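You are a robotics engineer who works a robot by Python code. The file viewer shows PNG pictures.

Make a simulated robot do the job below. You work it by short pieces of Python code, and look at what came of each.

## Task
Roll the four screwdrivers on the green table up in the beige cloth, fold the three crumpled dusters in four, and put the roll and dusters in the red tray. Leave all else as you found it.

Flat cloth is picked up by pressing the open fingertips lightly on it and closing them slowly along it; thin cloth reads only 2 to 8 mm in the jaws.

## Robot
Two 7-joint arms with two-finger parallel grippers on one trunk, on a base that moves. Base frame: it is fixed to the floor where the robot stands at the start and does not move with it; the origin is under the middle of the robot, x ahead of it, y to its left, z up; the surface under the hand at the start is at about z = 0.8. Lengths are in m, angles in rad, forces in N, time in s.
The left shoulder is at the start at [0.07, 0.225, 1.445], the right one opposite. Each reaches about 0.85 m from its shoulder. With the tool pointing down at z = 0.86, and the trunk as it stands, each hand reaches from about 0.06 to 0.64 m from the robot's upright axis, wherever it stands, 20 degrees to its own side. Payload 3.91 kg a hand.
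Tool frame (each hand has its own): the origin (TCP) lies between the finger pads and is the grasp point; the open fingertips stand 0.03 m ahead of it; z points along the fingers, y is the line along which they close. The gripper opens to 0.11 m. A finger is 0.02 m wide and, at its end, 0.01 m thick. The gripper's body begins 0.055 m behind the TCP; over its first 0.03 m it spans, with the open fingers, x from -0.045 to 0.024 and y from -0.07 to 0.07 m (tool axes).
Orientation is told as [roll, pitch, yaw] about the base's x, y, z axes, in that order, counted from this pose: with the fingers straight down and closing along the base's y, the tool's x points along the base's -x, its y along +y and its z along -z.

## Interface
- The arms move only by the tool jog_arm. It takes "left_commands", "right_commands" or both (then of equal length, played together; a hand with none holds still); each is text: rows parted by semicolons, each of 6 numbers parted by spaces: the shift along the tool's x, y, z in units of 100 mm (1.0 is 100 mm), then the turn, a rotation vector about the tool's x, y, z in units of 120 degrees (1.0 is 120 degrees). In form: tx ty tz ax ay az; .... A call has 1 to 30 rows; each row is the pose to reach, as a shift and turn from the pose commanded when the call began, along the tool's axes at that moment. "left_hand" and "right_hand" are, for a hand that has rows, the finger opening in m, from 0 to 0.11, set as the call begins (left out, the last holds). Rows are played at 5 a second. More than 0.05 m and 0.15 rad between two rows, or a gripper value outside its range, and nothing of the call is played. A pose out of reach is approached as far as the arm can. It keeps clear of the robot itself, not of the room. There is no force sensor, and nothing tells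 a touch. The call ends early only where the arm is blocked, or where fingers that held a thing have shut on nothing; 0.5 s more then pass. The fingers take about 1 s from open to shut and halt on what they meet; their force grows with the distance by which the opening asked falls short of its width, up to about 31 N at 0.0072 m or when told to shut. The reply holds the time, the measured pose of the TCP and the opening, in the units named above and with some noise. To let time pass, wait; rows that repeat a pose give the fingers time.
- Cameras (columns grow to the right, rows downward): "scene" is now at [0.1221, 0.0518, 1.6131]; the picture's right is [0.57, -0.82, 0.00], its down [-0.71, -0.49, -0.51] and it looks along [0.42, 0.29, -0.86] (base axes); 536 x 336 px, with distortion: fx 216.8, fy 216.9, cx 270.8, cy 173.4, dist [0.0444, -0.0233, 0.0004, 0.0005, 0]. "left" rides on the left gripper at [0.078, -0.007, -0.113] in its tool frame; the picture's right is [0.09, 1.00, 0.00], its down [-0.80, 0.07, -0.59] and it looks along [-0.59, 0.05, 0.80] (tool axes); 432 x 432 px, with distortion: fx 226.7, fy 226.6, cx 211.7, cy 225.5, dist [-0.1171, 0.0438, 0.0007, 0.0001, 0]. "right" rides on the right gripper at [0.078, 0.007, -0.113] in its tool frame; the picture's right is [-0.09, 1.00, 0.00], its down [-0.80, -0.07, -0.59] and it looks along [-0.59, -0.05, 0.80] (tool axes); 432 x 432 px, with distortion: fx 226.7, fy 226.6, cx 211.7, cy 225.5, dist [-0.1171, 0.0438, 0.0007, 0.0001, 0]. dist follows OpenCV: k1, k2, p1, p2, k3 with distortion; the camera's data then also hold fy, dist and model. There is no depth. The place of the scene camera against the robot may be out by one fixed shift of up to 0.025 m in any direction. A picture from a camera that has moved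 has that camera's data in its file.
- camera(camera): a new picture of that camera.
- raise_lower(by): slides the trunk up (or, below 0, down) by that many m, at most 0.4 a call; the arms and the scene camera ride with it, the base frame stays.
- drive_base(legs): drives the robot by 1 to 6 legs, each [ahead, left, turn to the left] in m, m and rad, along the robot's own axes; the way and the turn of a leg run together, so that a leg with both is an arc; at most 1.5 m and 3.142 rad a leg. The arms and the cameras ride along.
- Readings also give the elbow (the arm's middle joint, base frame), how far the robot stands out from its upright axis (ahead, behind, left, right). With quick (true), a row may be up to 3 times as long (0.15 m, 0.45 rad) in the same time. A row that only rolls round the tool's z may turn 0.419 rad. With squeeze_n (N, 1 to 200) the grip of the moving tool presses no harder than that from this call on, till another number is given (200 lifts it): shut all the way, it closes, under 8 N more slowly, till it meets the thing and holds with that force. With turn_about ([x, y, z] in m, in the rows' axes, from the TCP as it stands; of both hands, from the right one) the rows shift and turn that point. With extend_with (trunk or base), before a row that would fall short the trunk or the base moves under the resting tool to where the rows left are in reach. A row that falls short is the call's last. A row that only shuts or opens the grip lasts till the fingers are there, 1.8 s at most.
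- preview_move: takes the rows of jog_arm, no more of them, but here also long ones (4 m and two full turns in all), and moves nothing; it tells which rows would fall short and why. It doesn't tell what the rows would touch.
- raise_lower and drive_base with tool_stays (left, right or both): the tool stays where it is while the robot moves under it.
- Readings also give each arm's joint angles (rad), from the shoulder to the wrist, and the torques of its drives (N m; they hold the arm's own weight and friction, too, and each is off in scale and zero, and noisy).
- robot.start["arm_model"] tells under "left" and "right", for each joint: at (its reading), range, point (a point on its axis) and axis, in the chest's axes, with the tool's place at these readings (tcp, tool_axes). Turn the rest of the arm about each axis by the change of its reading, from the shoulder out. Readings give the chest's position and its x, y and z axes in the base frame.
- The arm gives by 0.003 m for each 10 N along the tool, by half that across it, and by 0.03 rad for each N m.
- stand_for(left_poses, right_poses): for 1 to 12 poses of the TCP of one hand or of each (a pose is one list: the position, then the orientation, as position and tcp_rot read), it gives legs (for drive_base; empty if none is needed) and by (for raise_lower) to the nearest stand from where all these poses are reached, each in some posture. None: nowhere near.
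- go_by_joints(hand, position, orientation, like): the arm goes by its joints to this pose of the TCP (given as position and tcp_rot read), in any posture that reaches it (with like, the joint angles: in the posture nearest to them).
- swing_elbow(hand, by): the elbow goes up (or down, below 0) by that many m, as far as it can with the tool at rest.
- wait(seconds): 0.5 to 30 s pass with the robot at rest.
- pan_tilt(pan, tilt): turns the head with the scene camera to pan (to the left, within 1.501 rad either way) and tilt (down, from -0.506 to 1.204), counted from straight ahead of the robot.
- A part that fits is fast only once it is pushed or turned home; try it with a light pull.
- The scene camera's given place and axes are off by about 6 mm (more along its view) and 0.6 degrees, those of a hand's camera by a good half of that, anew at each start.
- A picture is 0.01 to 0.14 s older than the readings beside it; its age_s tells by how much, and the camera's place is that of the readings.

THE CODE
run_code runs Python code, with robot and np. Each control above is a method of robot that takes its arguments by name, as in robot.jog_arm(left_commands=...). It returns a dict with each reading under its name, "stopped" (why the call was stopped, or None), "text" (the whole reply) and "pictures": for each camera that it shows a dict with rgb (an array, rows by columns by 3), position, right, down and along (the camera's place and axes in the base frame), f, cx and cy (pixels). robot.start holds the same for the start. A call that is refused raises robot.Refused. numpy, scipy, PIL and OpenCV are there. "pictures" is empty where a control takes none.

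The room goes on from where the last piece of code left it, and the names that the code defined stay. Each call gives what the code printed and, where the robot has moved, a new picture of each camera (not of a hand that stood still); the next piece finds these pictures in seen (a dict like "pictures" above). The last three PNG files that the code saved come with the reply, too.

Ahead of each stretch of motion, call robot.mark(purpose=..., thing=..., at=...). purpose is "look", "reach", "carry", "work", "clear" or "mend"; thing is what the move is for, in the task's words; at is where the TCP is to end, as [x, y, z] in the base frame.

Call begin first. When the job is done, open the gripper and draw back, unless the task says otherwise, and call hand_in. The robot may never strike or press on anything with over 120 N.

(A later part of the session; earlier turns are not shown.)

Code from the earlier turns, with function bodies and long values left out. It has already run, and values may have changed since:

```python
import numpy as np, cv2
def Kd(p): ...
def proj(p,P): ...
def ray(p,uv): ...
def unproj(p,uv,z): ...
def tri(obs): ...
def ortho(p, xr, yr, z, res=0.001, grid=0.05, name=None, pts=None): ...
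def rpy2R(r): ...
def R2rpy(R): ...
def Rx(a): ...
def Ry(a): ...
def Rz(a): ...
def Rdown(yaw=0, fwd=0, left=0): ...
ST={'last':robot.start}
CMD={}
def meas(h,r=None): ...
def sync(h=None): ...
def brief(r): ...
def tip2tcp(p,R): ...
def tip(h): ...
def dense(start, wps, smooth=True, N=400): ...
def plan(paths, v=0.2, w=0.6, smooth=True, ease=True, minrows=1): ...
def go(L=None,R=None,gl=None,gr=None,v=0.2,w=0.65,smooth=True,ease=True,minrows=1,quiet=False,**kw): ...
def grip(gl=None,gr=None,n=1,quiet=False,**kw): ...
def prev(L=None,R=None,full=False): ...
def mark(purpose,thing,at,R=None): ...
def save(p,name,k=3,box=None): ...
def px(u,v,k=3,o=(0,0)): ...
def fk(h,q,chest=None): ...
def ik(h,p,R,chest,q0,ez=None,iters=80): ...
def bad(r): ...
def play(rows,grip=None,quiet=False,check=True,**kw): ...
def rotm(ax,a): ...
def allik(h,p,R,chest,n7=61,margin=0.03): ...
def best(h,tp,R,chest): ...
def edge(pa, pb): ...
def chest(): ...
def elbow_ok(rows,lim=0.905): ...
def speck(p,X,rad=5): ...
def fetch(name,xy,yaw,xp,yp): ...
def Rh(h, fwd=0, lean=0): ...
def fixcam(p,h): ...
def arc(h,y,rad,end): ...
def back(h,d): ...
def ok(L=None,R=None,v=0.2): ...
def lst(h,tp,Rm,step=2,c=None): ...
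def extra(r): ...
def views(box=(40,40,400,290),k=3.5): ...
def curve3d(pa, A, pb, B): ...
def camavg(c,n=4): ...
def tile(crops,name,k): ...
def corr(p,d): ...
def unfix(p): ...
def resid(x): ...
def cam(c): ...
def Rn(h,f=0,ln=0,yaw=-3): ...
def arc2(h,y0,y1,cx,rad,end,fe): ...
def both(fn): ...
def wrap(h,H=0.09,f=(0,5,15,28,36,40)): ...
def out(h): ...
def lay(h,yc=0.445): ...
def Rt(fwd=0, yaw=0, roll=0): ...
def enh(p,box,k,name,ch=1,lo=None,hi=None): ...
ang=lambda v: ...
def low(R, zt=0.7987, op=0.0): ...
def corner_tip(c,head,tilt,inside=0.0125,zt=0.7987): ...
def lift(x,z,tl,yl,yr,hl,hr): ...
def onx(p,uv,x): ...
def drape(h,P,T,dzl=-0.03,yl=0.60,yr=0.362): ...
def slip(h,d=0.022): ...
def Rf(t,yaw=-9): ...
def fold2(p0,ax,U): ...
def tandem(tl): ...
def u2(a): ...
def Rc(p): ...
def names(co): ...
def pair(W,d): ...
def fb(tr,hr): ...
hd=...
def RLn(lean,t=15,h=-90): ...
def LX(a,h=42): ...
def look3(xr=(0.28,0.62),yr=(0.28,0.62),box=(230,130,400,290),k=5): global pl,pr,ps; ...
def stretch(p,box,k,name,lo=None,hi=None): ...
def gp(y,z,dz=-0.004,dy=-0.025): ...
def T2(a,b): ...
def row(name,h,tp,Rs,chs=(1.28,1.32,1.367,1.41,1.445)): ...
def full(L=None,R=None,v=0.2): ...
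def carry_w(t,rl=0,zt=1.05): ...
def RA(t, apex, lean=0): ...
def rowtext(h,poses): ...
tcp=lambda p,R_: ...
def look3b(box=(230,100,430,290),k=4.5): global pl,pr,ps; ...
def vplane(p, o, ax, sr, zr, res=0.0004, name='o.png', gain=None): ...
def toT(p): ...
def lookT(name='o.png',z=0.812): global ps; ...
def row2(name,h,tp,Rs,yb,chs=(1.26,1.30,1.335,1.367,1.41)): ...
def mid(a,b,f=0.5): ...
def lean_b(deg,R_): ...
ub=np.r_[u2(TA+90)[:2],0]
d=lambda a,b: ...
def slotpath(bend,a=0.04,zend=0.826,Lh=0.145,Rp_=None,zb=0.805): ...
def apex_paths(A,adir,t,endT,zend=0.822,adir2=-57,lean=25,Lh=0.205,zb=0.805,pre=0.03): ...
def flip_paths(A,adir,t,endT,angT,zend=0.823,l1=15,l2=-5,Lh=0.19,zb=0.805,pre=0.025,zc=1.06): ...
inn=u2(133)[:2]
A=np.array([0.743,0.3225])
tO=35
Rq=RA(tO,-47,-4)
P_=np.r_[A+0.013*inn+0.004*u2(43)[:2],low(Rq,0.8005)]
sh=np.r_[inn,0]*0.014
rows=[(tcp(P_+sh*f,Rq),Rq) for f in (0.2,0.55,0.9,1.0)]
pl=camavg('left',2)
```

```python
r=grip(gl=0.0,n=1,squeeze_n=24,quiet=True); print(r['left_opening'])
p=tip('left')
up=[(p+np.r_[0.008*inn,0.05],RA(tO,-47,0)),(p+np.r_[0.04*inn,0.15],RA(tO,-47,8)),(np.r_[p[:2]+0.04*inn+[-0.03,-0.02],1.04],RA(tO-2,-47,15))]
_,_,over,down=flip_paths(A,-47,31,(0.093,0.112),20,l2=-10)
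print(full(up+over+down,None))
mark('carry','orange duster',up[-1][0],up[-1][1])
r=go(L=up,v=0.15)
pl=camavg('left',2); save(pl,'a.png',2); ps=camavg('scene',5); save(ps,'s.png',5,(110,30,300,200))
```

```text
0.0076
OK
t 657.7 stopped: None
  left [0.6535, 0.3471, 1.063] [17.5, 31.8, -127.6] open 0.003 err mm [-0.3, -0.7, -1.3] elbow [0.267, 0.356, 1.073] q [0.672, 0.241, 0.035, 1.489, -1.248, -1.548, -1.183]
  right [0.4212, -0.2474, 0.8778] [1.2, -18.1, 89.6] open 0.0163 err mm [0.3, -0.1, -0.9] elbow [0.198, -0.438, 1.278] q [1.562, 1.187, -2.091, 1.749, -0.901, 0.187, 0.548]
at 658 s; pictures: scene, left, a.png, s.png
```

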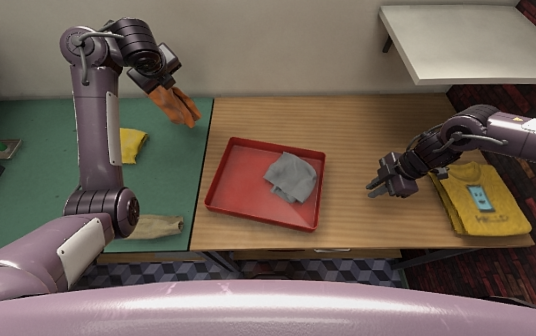

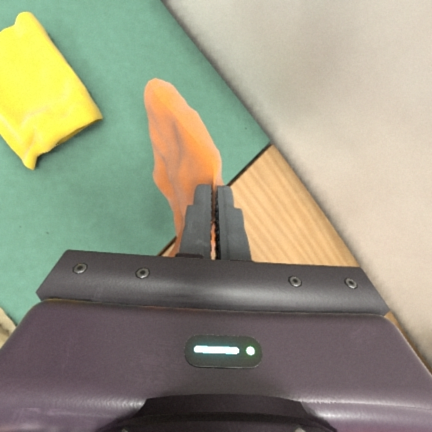

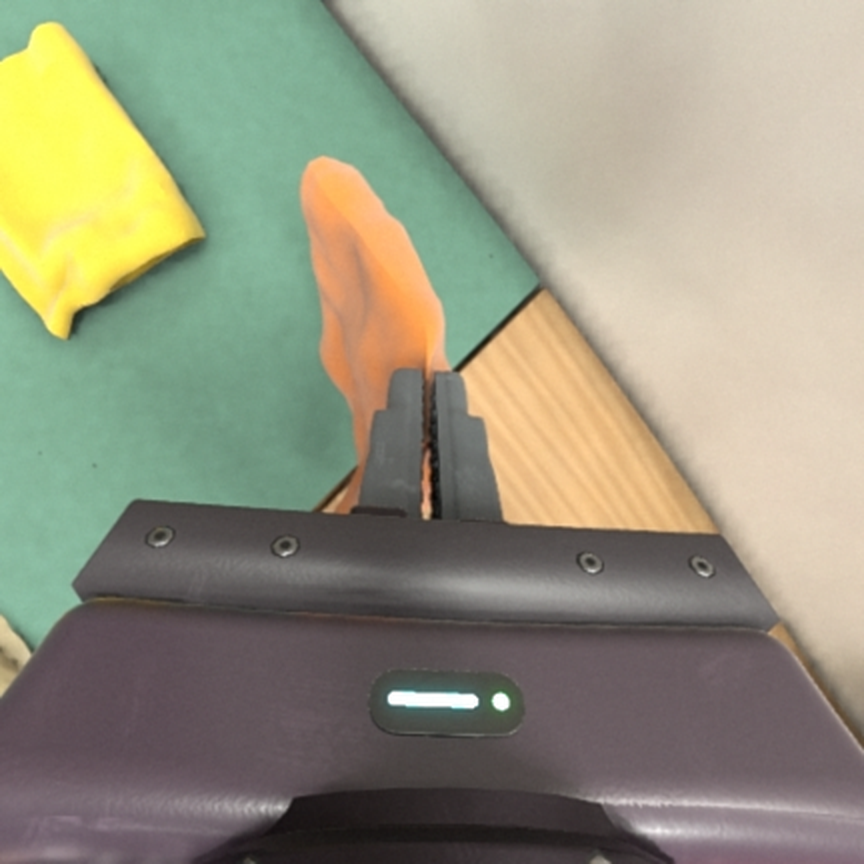

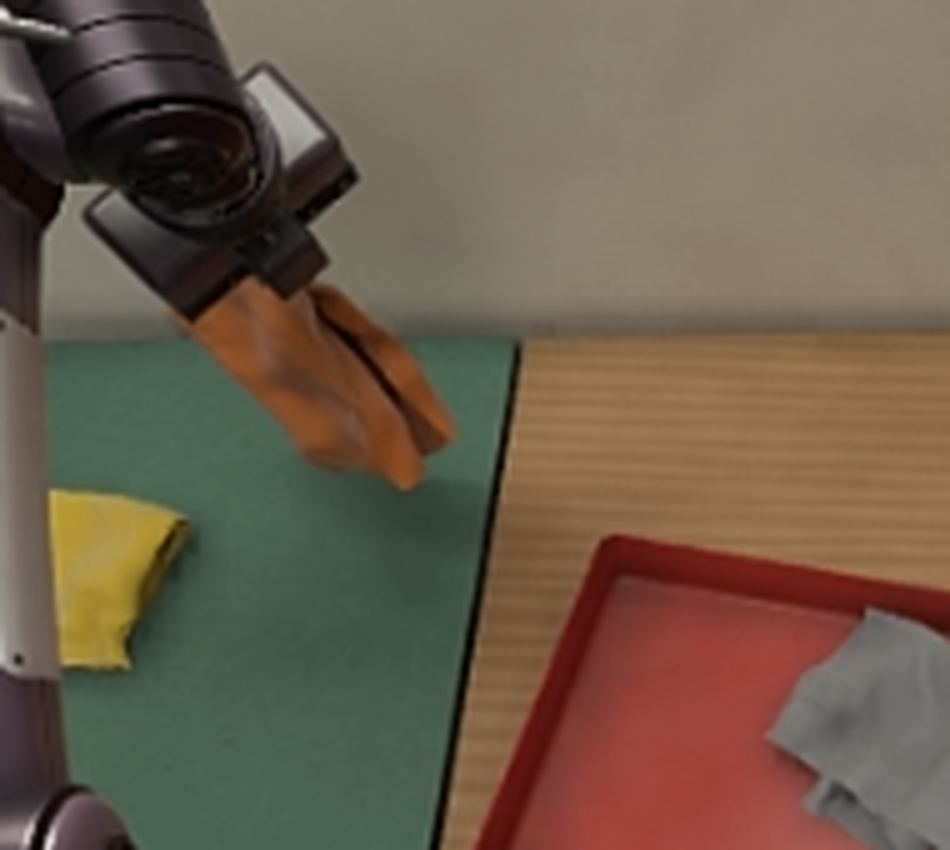

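```python
print(full(over+down,None))
mark('carry','orange duster',down[-1][0],down[-1][1])
r=go(L=over[:2],v=0.2,w=0.7)
ps=camavg('scene',8); save(ps,'s.png',5,(170,90,360,260)); pl=camavg('left',2); save(pl,'a.png',2)
hd=ang(CMD['left'][1][:,1])-90; print(hd)
vplane(ps,tip('left')+[0.006,0.004,0],hd+180 if abs(((hd+180-90)+180)%360-180)<90 else hd,(-0.16,0.16),(0.80,1.10),gain=(20,200))
```

```text
left hand would fall short: row 7, 8, 9, 10, 11, 12, 13, 14, 15, 16, 17, 18, 19, 20, 21, 22, 23, 24, 25, 26, 27, 28 (row 7: the arm would meet the robot's body; short by 0.008 m and 0.052 rad; another posture of the arm reaches the last pose; with extend_with the robot looks for a place from which the rows are in reach) left [0.588 0.284 1.068]
Traceback (most recent call last):
  File "code322", line 3, in <module>
    r=go(L=over[:2],v=0.2,w=0.7)
  File "code4", line 85, in go
    return play(plan(paths,v,w,smooth,ease,minrows),g,quiet,**kw)
  File "code10", line 39, in play
    if 'every row is in reach' not in pr['text']: raise RuntimeError('preview (%d rows): '%len(idx)+pr['text'])
                                                  ^^^^^^^^^^^^^^^^^^^^^^^^^^^^^^^^^^^^^^^^^^^^^^^^^^^^^^^^^^^^^
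RuntimeError: preview (16 rows): left hand would fall short: row 6, 7, 8, 9, 10, 11, 12, 13, 14, 15, 16 (row 6: the arm would meet the robot's body; short by 0.009 m and 0.052 rad; another posture of the arm reaches the last pose; with extend_with the robot looks for a place from which the rows are in reach)
at 659 s; pictures: scene
```

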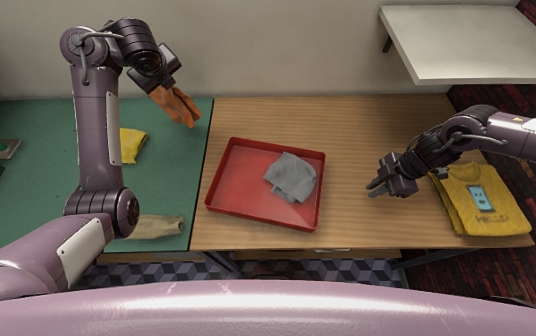

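```python
tq=31
for nm,w in [('a',[(np.array([0.64,0.32,1.06]),RA(tq+6,-90,10)),(np.array([0.56,0.26,1.07]),RA(tq+3,-135,0))]),
             ('b',[(np.array([0.64,0.32,1.06]),RA(tq+10,-80,15)),(np.array([0.56,0.24,1.07]),RA(tq+8,-125,-5))]),
             ('c',[(np.array([0.64,0.30,1.06]),RA(tq,-90,20)),(np.array([0.56,0.23,1.07]),RA(tq,-135,0))]),
             ('d',[(np.array([0.66,0.33,1.05]),RA(tq+4,-100,0)),(np.array([0.58,0.26,1.065]),RA(tq+2,-145,-15))])]:
    print(nm,full(w+over[1:]+down,None))
s=[x for x in allik('left',CMD['left'][0],CMD['left'][1],chest(),n7=61) if x[0][0]>-0.9]
for q,E,m in s: print(np.round(q,2),np.round(E,2),round(m,2))
```

```text
a left hand would fall short: row 7, 8, 9, 10, 11, 12, 13, 14, 15, 16, 17, 18, 19, 20, 21, 22, 23, 24, 25, 26, 27, 28 (row 7: the arm would meet the robot's body; short by 0.004 m and 0.052 rad; another posture of the arm reaches the last pose; with extend_with the robot looks for a place from which the rows are in reach) left [0.638 0.318 1.061]
b left hand would fall short: row 7, 8, 9, 10, 11, 12, 13, 14, 15, 16, 17, 18, 19, 20, 21, 22, 23, 24, 25, 26, 27, 28 (row 7: the arm would meet the robot's body; short by 0.008 m and 0.087 rad; another posture of the arm reaches the last pose; with extend_with the robot looks for a place from which the rows are in reach) left [0.625 0.304 1.064]
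c left hand would fall short: row 6, 7, 8, 9, 10, 11, 12, 13, 14, 15, 16, 17, 18, 19, 20, 21, 22, 23, 24, 25, 26, 27, 28, 29 (row 6: the arm would meet the robot's body; short by 0.005 m and 0.07 rad; another posture of the arm reaches the last pose; with extend_with the robot looks for a place from which the rows are in reach) left [0.647 0.309 1.058]
d left hand would fall short: row 11, 12, 13, 14, 15, 16, 17, 18, 19, 20, 21, 22, 23, 24, 25, 26, 27, 28, 29, 30 (row 11: the arm would meet the robot's body; short by 0.006 m and 0.052 rad; another posture of the arm reaches the last pose; with extend_with the robot looks for a place from which the rows are in reach) left [0.644 0.312 1.056]
[ 0.6   0.21 -0.27  1.56  0.86 -1.56 -2.97] [0.25 0.34 1.05] 0.03
[ 0.58  0.21 -0.25  1.58  0.74 -1.56 -2.87] [0.25 0.34 1.05] 0.13
[ 0.56  0.21 -0.23  1.59  0.63 -1.56 -2.77] [0.25 0.34 1.05] 0.23
[ 0.55  0.22 -0.2   1.6   0.51 -1.56 -2.67] [0.24 0.34 1.05] 0.33
[ 0.54  0.22 -0.18  1.61  0.39 -1.56 -2.57] [0.24 0.34 1.05] 0.43
[ 0.53  0.22 -0.16  1.62  0.27 -1.56 -2.48] [0.24 0.34 1.05] 0.45
[ 0.53  0.22 -0.13  1.63  0.14 -1.56 -2.38] [0.24 0.34 1.05] 0.45
[ 0.52  0.22 -0.11  1.63  0.02 -1.56 -2.28] [0.24 0.34 1.05] 0.45
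[ 0.53  0.22 -0.08  1.63 -0.1  -1.56 -2.18] [0.24 0.34 1.05] 0.45
[ 0.53  0.22 -0.06  1.62 -0.23 -1.56 -2.08] [0.24 0.34 1.05] 0.45
[ 0.54  0.22 -0.04  1.62 -0.35 -1.56 -1.98] [0.24 0.34 1.05] 0.45
[ 0.55  0.22 -0.02  1.61 -0.47 -1.56 -1.88] [0.24 0.34 1.05] 0.45
[ 0.56  0.22  0.    1.59 -0.59 -1.56 -1.78] [0.24 0.35 1.05] 0.45
[ 0.58  0.22  0.02  1.58 -0.71 -1.56 -1.68] [0.25 0.35 1.05] 0.45
[ 0.59  0.22  0.03  1.56 -0.82 -1.56 -1.58] [0.25 0.35 1.06] 0.45
[ 0.61  0.22  0.04  1.55 -0.94 -1.56 -1.48] [0.26 0.35 1.06] 0.45
[ 0.63  0.24  0.03  1.51 -1.03 -1.54 -1.39] [0.26 0.35 1.07] 0.43
[ 0.66  0.24  0.03  1.5  -1.14 -1.54 -1.29] [0.27 0.35 1.07] 0.33
[ 0.68  0.25  0.03  1.48 -1.25 -1.54 -1.19] [0.27 0.35 1.07] 0.22
[ 0.7   0.27  0.01  1.45 -1.33 -1.52 -1.09] [0.28 0.36 1.08] 0.13
[ 0.73  0.3  -0.03  1.42 -1.4  -1.48 -0.99] [0.28 0.37 1.09] 0.07
[ 1.13  0.73 -0.89  1.42 -1.41 -0.86 -0.4 ] [0.29 0.47 1.2 ] 0.06
[ 1.32  0.79 -1.19  1.44 -1.32 -0.7  -0.3 ] [0.29 0.48 1.24] 0.14
[ 1.52  0.81 -1.5   1.47 -1.24 -0.56 -0.2 ] [0.29 0.48 1.28] 0.23
[ 1.71  0.8  -1.78  1.5  -1.15 -0.44 -0.1 ] [0.3  0.48 1.32] 0.31
[ 1.89  0.74 -2.06  1.52 -1.05 -0.32  0.  ] [0.3  0.47 1.35] 0.42
[ 2.03  0.67 -2.29  1.54 -0.94 -0.22  0.1 ] [0.3  0.45 1.39] 0.28
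[ 2.13  0.58 -2.47  1.57 -0.83 -0.14  0.2 ] [0.3  0.43 1.41] 0.09
[ 0.7   0.11 -0.27  1.43  1.39 -1.5   2.77] [0.28 0.31 1.07] 0.07
[ 0.68  0.14 -0.29  1.45  1.31 -1.52  2.87] [0.27 0.32 1.07] 0.13
[ 0.66  0.16 -0.3   1.48  1.22 -1.54  2.97] [0.27 0.32 1.06] 0.03
at 659 s; pictures: scene
```

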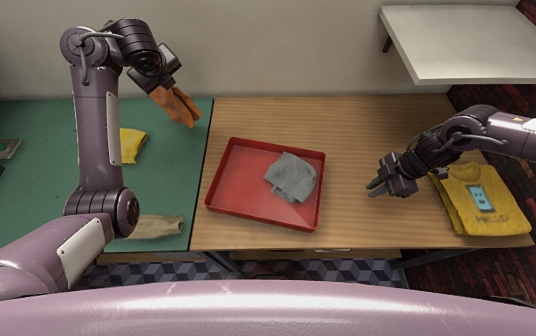

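```python
mark('carry','orange duster',CMD['left'][0])
r=robot.swing_elbow(hand='left',by=0.24); ST['last']=r; print(r['stopped']); brief(r)
print(r['text'][:300])
print(full(over+down,None))
```

```text
None
t 659.9 stopped: None
  left [0.6537, 0.3484, 1.0624] [17.8, 31.7, -127.5] open 0.003 err mm [-0.1, 0.6, -1.9] elbow [0.275, 0.367, 1.085] q [0.719, 0.281, -0.009, 1.442, -1.421, -1.503, -0.983]
  right [0.4213, -0.2471, 0.8779] [1.2, -18.1, 89.6] open 0.0163 err mm [0.4, 0.2, -0.8] elbow [0.198, -0.438, 1.278] q [1.562, 1.187, -2.091, 1.749, -0.901, 0.185, 0.546]
clock: 659.9
left_position: [0.6537, 0.3484, 1.0624]
left_tcp_rot: [0.311, 0.553, -2.225]
left_opening: 0.003
left_joint angles: [0.719, 0.281, -0.009, 1.442, -1.421, -1.503, -0.983]
left_joint torques: [19.5, 4.32, 2.54, 6.26, 0.62, -0.2, -0.05]
left_elbow: [0.275, 0.367, 1.085]
left hand out of re
left hand would fall short: row 7, 8, 9, 10, 11, 12, 13, 14, 15, 16, 17, 18, 19, 20, 21, 22, 23, 24, 25, 26, 27, 28 (row 7: the arm would meet the robot's body; short by 0.008 m and 0.052 rad; another posture of the arm reaches the last pose; with extend_with the robot looks for a place from which the rows are in reach) left [0.588 0.284 1.068]
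at 660 s; pictures: scene
```

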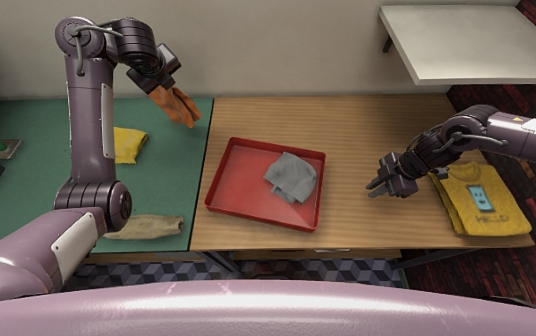

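```python
res={}
for z1 in (1.03,1.05):
  for t1,ad1,l1 in [(40,-55,35),(50,-70,25),(52,-90,10),(35,-47,45),(45,-47,30)]:
    w=[(np.array([0.675,0.35,z1]),RA(t1,ad1,l1)),(np.array([0.64,0.31,1.06]),RA(50,-105,0)),(np.array([0.56,0.24,1.07]),RA(40,-140,-10))]
    s=full(w+over[1:]+down,None); res[(z1,t1,ad1,l1)]=s
    print(z1,t1,ad1,l1,s if s=='OK' else s[s.find('(row'):s.find('(row')+60]+s[-28:])
```

```text
1.03 40 -55 35 OK
1.03 50 -70 25 OK
1.03 52 -90 10 OK
1.03 35 -47 45 OK
1.03 45 -47 30 OK
1.05 40 -55 35 OK
1.05 50 -70 25 OK
1.05 52 -90 10 OK
1.05 35 -47 45 OK
1.05 45 -47 30 OK
at 661 s; pictures: scene
```

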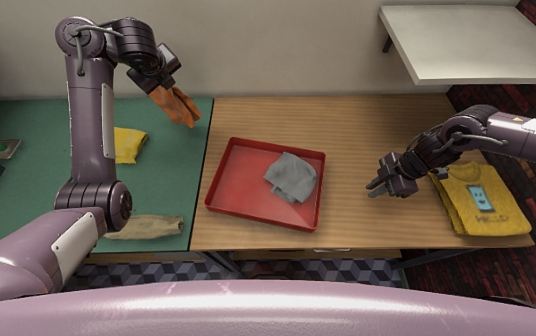

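```python
w=[(np.array([0.67,0.345,1.05]),RA(44,-62,27)),(np.array([0.64,0.31,1.06]),RA(48,-105,0)),(np.array([0.56,0.24,1.07]),RA(40,-140,-10))]
s=full(w+over[1:]+down,None); print(s)
if s=='OK':
    mark('carry','orange duster',down[-1][0],down[-1][1])
    r=go(L=w+over[1:2],v=0.2,w=0.65)
    ps=camavg('scene',8); save(ps,'s.png',5,(170,90,360,260)); pl=camavg('left',2); save(pl,'a.png',2)
    hd=ang(CMD['left'][1][:,1])-90; print(hd)
    vplane(ps,tip('left')+[0.006,0.004,0],hd+180 if abs(((hd+180-90)+180)%360-180)<90 else hd,(-0.16,0.16),(0.80,1.10),gain=(20,200))
```

```text
OK
t 665.2 stopped: None
  left [0.4137, 0.158, 1.0837] [-11.6, 30.6, 101.9] open 0.003 err mm [-1.1, 0.4, -1.6] elbow [0.229, 0.5339, 1.235] q [1.192, 1.04, -1.054, 2.32, -1.278, -0.148, -1.695]
  right [0.421, -0.2471, 0.8779] [1.2, -18.1, 89.6] open 0.0163 err mm [0.1, 0.2, -0.8] elbow [0.199, -0.438, 1.277] q [1.564, 1.185, -2.091, 1.747, -0.902, 0.188, 0.548]
-252.0
at 666 s; pictures: scene, left, s.png, a.png, o.png
```

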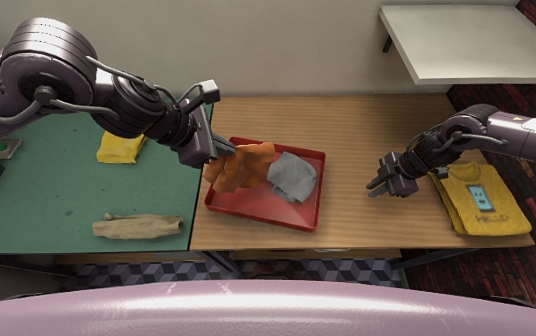

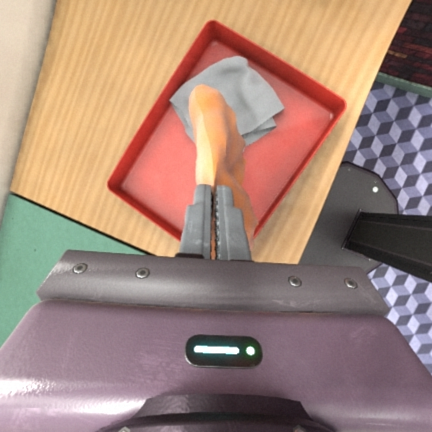

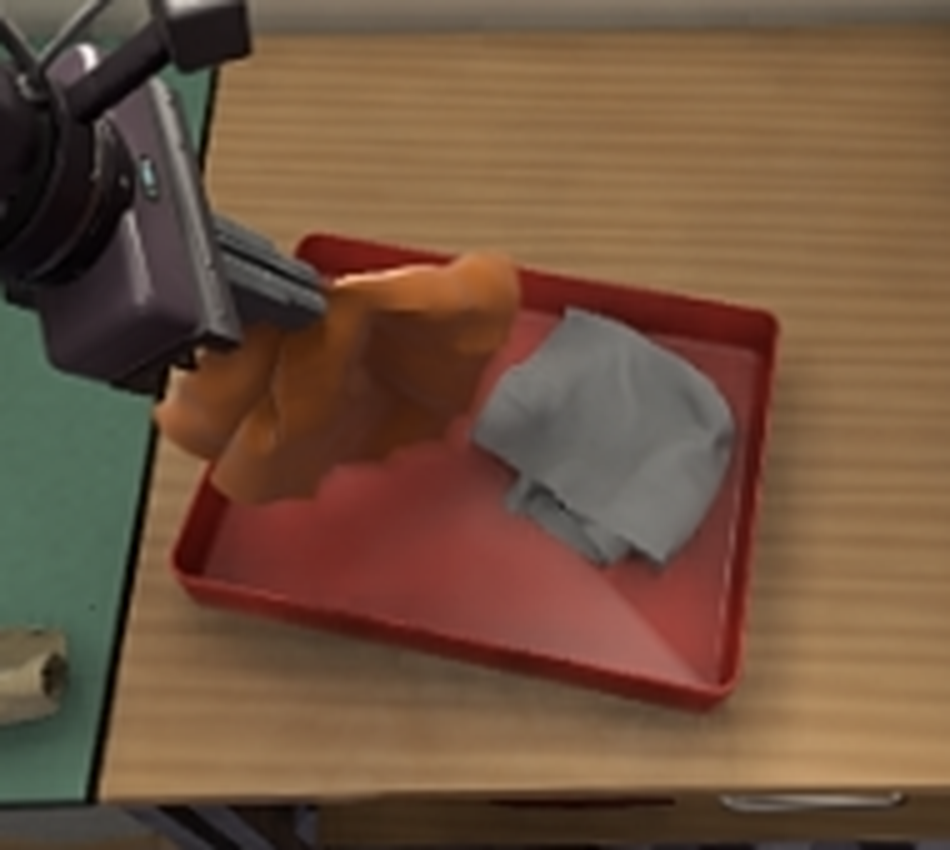

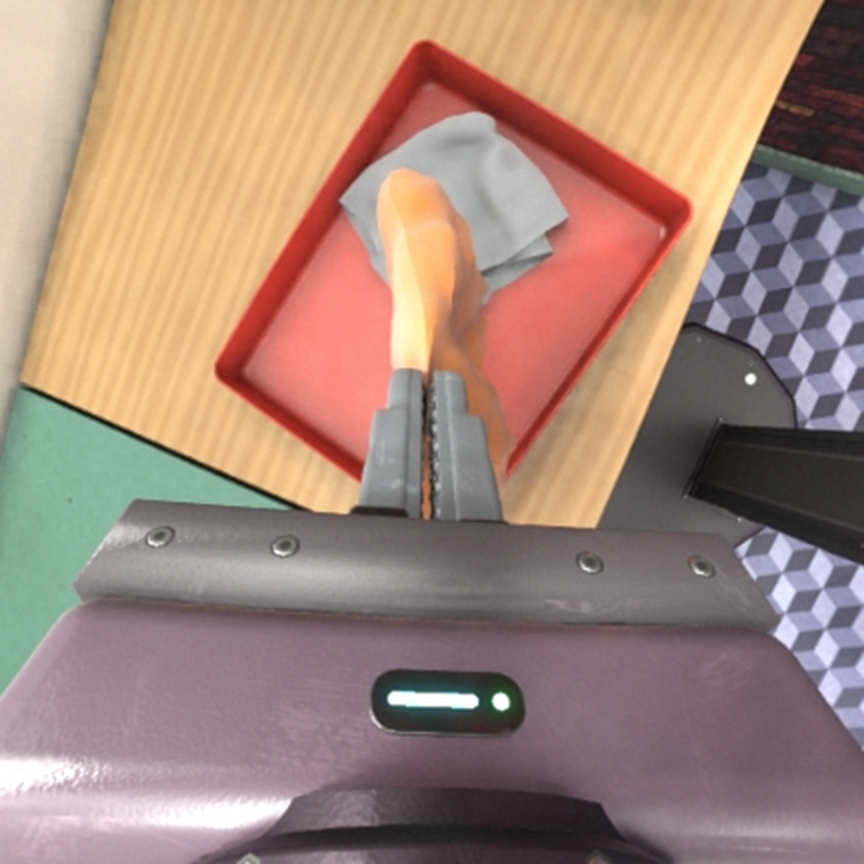

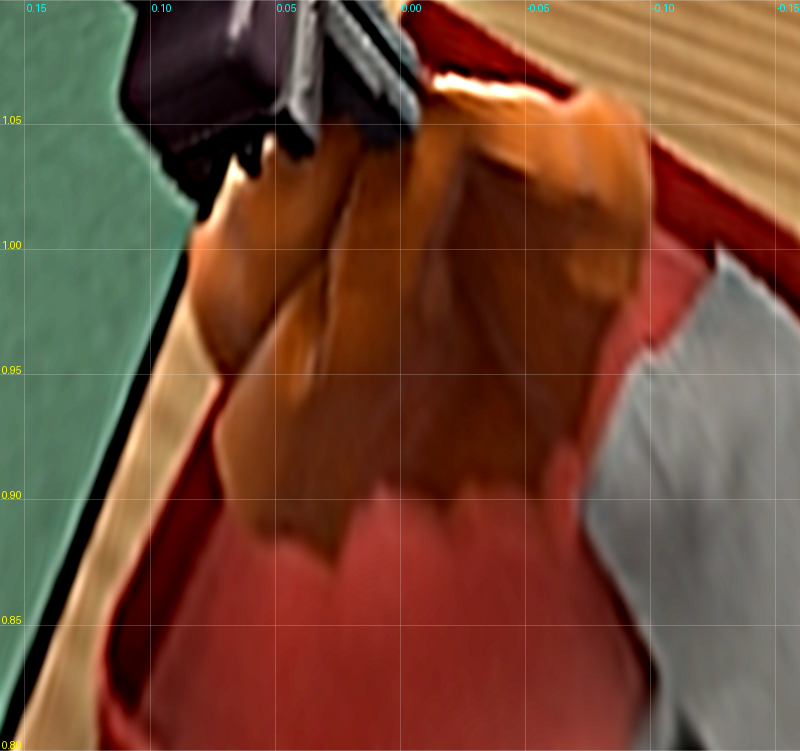

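```python
_,_,over2,down=flip_paths(A,-47,31,(0.090,0.112),20,l2=-10,Lh=0.175,pre=0.025,zend=0.824)
W=over2[2:]+down
print([ (toT(w_[0]),round(w_[0][2],3)) for w_ in W]); s=full(W,None); print(s)
if s=='OK':
    mark('carry','orange duster',down[-1][0],down[-1][1])
    r=go(L=W,v=0.15)
    lookT(); pl=camavg('left',2); save(pl,'a.png',2)
```

```text
[(array([-0.093,  0.045]), np.float64(1.0)), (array([-0.075,  0.052]), np.float64(0.98)), (array([-0.031,  0.068]), np.float64(0.957)), (array([0.015, 0.085]), np.float64(0.914)), (array([0.057, 0.1  ]), np.float64(0.863)), (array([0.09 , 0.112]), np.float64(0.824))]
OK
t 669.7 stopped: None
  left [0.582, 0.1633, 0.849] [-0.2, 31.0, 97.9] open 0.003 err mm [-0.2, 0.2, -0.7] elbow [0.308, 0.415, 1.159] q [1.059, 0.515, -1.346, 1.045, -1.014, 0.106, -2.611]
  right [0.4208, -0.2474, 0.8781] [1.1, -18.1, 89.6] open 0.0163 err mm [-0.1, -0.1, -0.6] elbow [0.197, -0.438, 1.277] q [1.566, 1.19, -2.091, 1.752, -0.902, 0.185, 0.548]
at 670 s; pictures: scene, left, o.png, a.png
```

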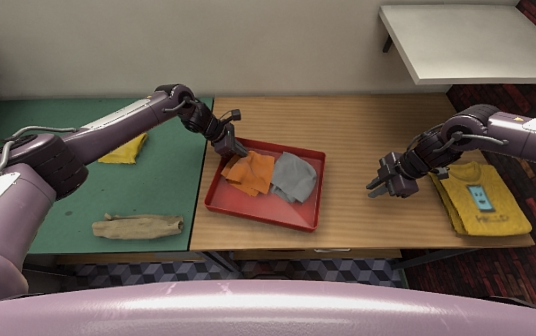

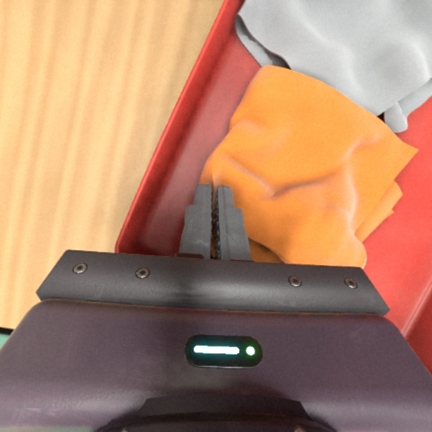

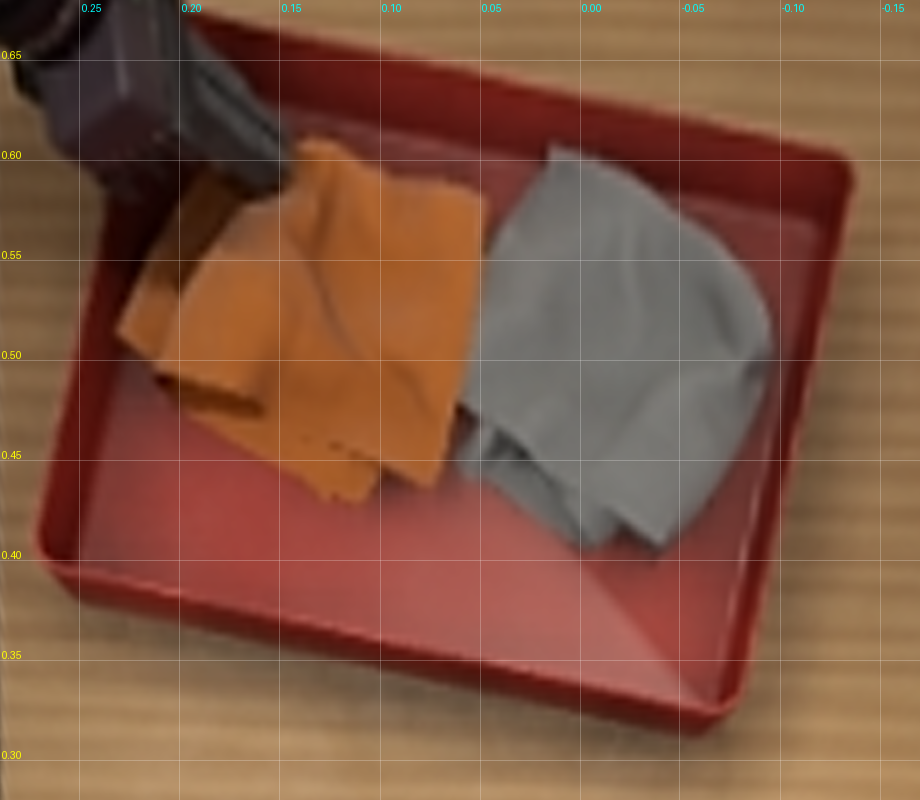

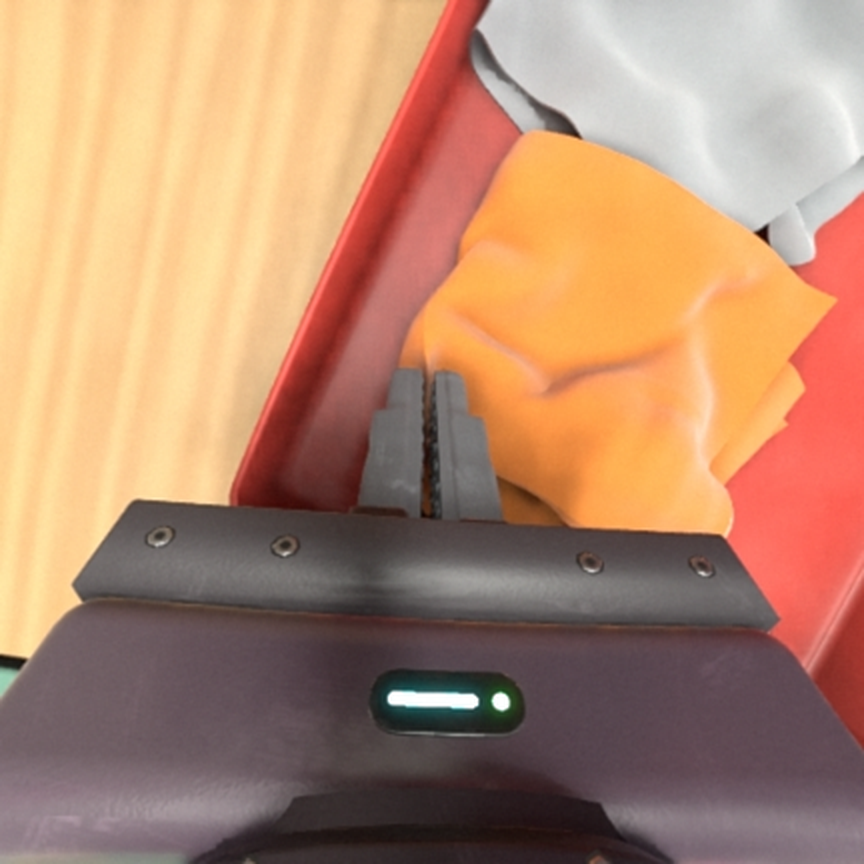

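```python
p=tip('left'); Rl=CMD['left'][1]
W=[(p-0.022*Rl[:,2]+[0,0,0.008],Rl),(np.r_[T2(0.03,0.125),0.90],Rt(30,-88,0))]
print(full(W,None))
mark('clear','orange duster',W[-1][0],W[-1][1])
r=grip(gl=0.018,n=1,quiet=True)
r=go(L=W,v=0.12)
lookT(); pl=camavg('left',4); save(pl,'a.png',3,(0,0,432,270))
```

```text
OK
t 672.4 stopped: None
  left [0.5275, 0.1879, 0.9249] [0.0, 30.0, 91.8] open 0.0179 err mm [-0.3, -0.1, -1.1] elbow [0.28, 0.475, 1.188] q [1.103, 0.756, -1.281, 1.452, -1.168, 0.094, -2.515]
  right [0.421, -0.2472, 0.878] [1.2, -18.1, 89.6] open 0.0163 err mm [0.1, 0.1, -0.7] elbow [0.198, -0.438, 1.277] q [1.564, 1.189, -2.091, 1.751, -0.902, 0.187, 0.548]
at 672 s; pictures: scene, left, o.png, a.png
```

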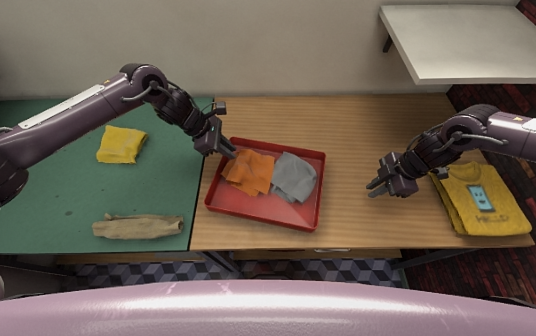

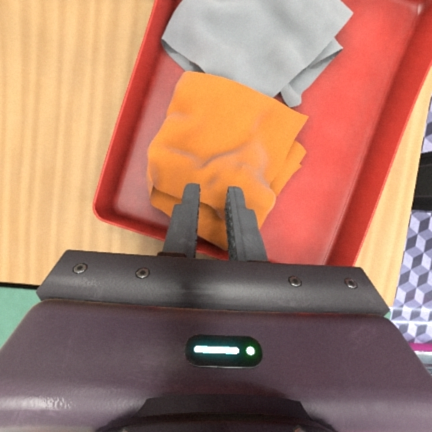

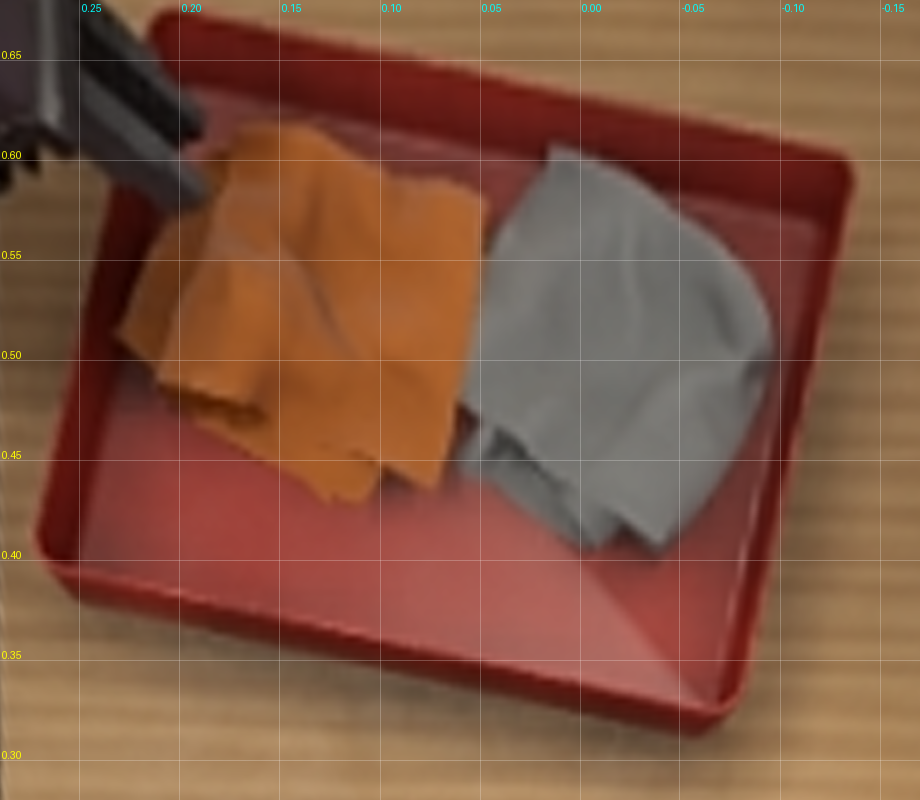

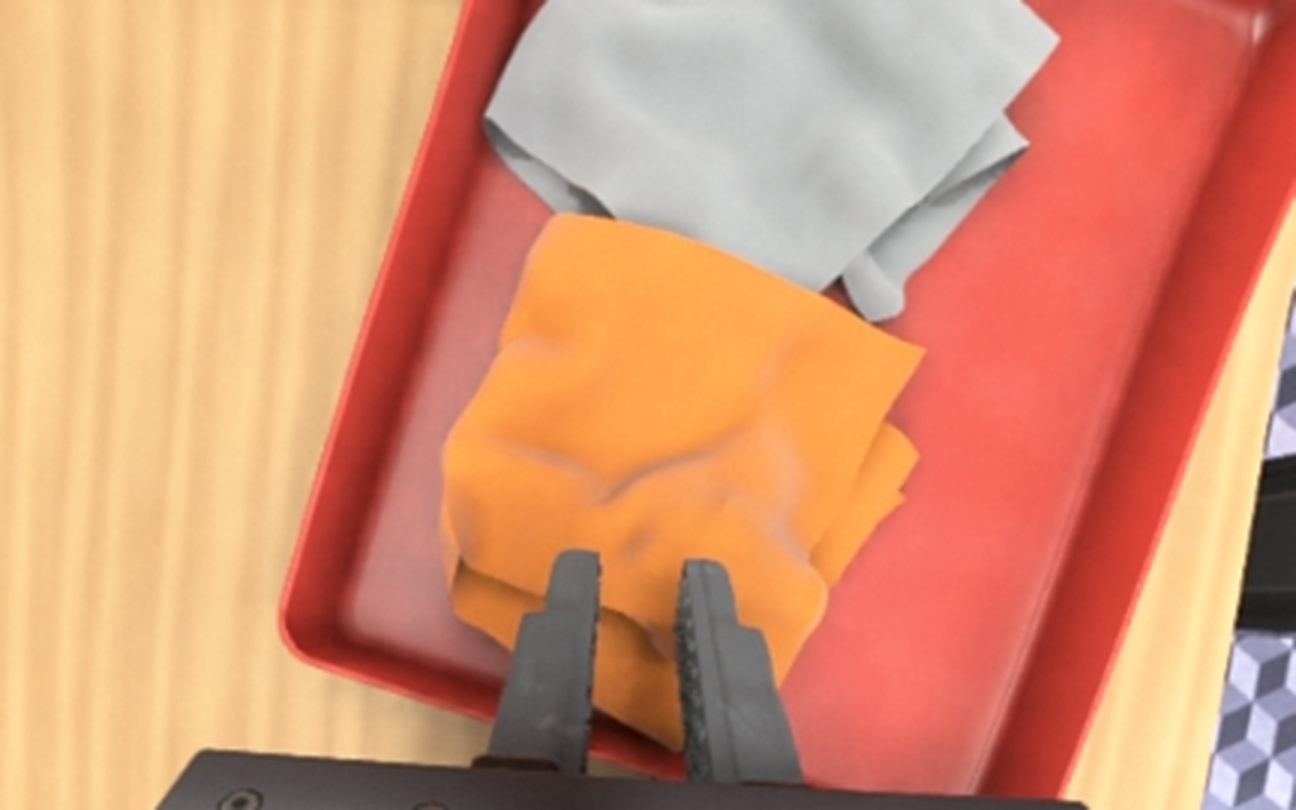

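```python
pl=camavg('left',8); ps=camavg('scene',12)
stretch(pl,(235,95,325,215),8,'a.png',60,255); stretch(ps,(215,140,285,205),13,'b.png',20,200)
for nm,a in [('c1',(925,349)),('cA',(919,457)),('cA2',(890,424)),('cB',(905,497)),('spine end',(556,214)),('apex',(455,612)),('lobe low',(682,750)),('gc2',(872,322))]:
    print(nm,[toT(unproj(pl,px(*a),z)[0]) for z in (0.808,0.82,0.835)])
```

```text
c1 [array([-0.05 ,  0.001]), array([-0.045,  0.007]), array([-0.04 ,  0.014])]
cA [array([-0.061,  0.04 ]), array([-0.056,  0.044]), array([-0.05,  0.05])]
cA2 [array([-0.046,  0.032]), array([-0.042,  0.037]), array([-0.037,  0.043])]
cB [array([-0.06 ,  0.056]), array([-0.056,  0.06 ]), array([-0.05 ,  0.064])]
spine end [array([0.096, 0.001]), array([0.094, 0.007]), array([0.09 , 0.014])]
apex [array([0.088, 0.151]), array([0.085, 0.15 ]), array([0.082, 0.148])]
lobe low [array([-0.009,  0.175]), array([-0.007,  0.172]), array([-0.005,  0.17 ])]
gc2 [array([-0.027, -0.001]), array([-0.024,  0.005]), array([-0.02 ,  0.012])]
at 672 s; pictures: a.png, b.png
```

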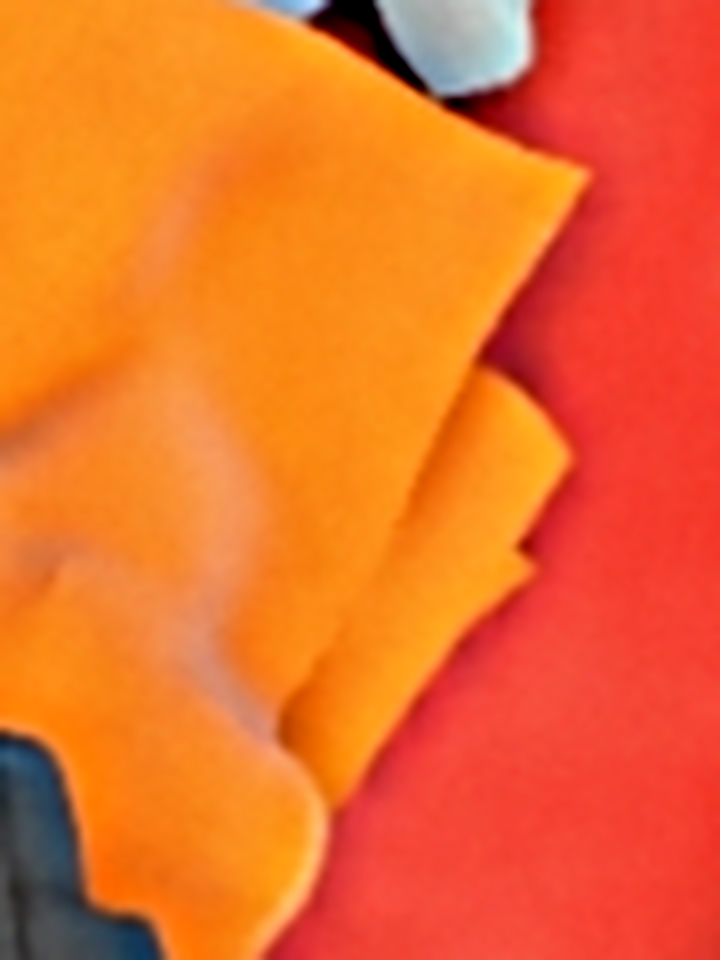

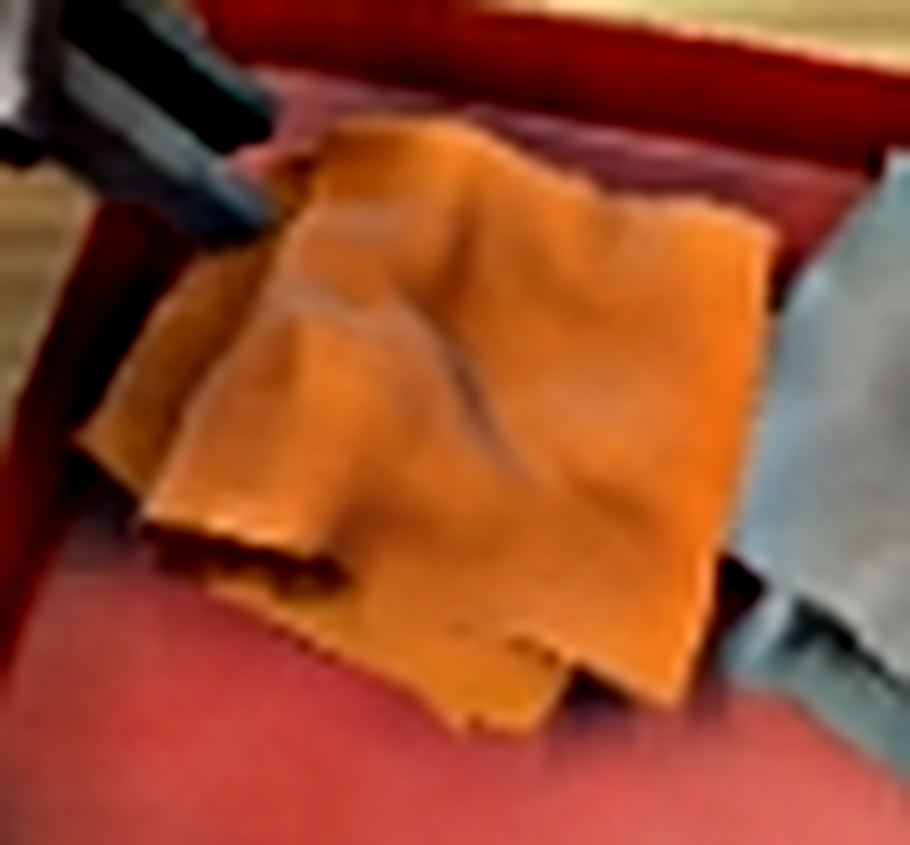

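```python
psb=dict(ps); psb['position']=ps['position']-np.array([0.006,0.004,0])
sp=lambda u,v: px(u,v,13,(215,140))
for nm,a,b in [('c1',(925,349),(678,708)),('cA',(919,457),(528,733)),('cB',(905,497),(462,735)),('spine end',(556,214),(777,235)),('hump edge',(828,598),(315,548)),('lobe low',(682,750),(78,437)),('valley',(608,500),(405,295)),('apex bulge',(444,445),(450,120))]:
    X,e=tri([(pl,px(*a)),(psb,sp(*b))]); print(nm,np.round(X,3),toT(X),e)
for z in (0.81,0.83,0.85): print('top lobe end',z,toT(unproj(psb,sp(145,520),z)[0]),proj(pl,unproj(psb,sp(145,520),z))*3)
```

```text
c1 [0.428 0.069 0.814] [-0.047  0.003] [np.float64(0.0013), np.float64(0.0013)]
cA [0.423 0.107 0.809] [-0.059  0.039] [np.float64(0.0018), np.float64(0.0018)]
cB [0.425 0.123 0.805] [-0.061  0.055] [np.float64(0.0008), np.float64(0.0008)]
spine end [0.567 0.043 0.819] [0.094 0.006] [np.float64(0.0008), np.float64(0.0008)]
hump edge [0.461 0.163 0.835] [-0.033  0.101] [np.float64(0.0045), np.float64(0.0045)]
lobe low [0.502 0.226 0.822] [-0.007  0.171] [np.float64(0.0011), np.float64(0.0011)]
valley [0.538 0.142 0.833] [0.046 0.097] [np.float64(0.0012), np.float64(0.0012)]
apex bulge [0.592 0.131 0.838] [0.101 0.098] [np.float64(0.0002), np.float64(0.0002)]
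top lobe end 0.81 [-0.021  0.149] [[730.95696094 696.53877273]]
top lobe end 0.83 [-0.03   0.143] [[773.69951844 694.39878279]]
top lobe end 0.85 [-0.04   0.136] [[823.74197341 691.87047399]]
at 672 s; pictures: none, as the robot has not moved
```

```python
RRp=lean_b(36,Rn('right',-1,0,-12)); RLs=Rt(34,-98,0)
pRp=np.r_[T2(-0.050,0.076),low(RRp,0.8045)]
pLs=np.r_[T2(0.008,0.058),low(RLs,0.8066)]
PR=[(np.array([0.425,-0.12,0.915]),mid(CMD['right'][1],RRp,0.4)),(np.r_[T2(-0.05,0.03),0.885],RRp),(pRp+[0,-0.004,0.025],RRp),(pRp,RRp)]
pl0=tip('left'); Rl0=CMD['left'][1]
PL=[(pl0+(pLs+[0,0,0.05]-pl0)*0.15,mid(Rl0,RLs,0.3)),(pl0+(pLs+[0,0,0.05]-pl0)*0.4,mid(Rl0,RLs,0.7)),(pLs+[0,0.02,0.055],RLs),(pLs+[0,0.012,0.04],RLs)]
print(full(PL,PR)); print(full(PL+[(pLs,RLs),(pLs+0.035*ub,RLs)],None))
```

```text
OK
OK
at 672 s; pictures: scene
```

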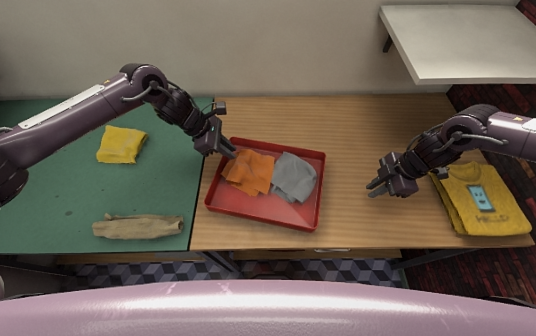

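```python
mark('reach','orange duster',pRp,RRp)
r=go(L=PL[:3],R=PR[:3],gl=0.002,gr=0.002,v=0.2,squeeze_n=10)
pl=camavg('left',4); pr=camavg('right',4)
save(pl,'a.png',3,(0,0,432,270)); save(pr,'b.png',3,(0,0,432,270))
print(proj(pl,np.array([np.r_[T2(-0.05,0.067),0.807],np.r_[T2(0.008,0.066),0.81]]))*3)
```

```text
t 675.9 stopped: None
  left [0.495, 0.1496, 0.892] [0.0, 34.1, 81.9] open 0.0 err mm [-0.2, 0.9, -0.1] elbow [0.283, 0.461, 1.17] q [1.044, 0.695, -1.326, 1.438, -1.117, 0.143, -2.656]
  right [0.4371, 0.1197, 0.8595] [1.2, -35.9, 77.7] open 0.0 err mm [0.4, -0.7, -0.1] elbow [0.331, -0.283, 1.195] q [1.25, 0.463, -1.887, 1.658, -0.515, -0.138, 1.229]
[[789.64775878 593.8286576 ]
 [617.27592398 563.92614448]]
at 676 s; pictures: scene, right, left, a.png, b.png
```

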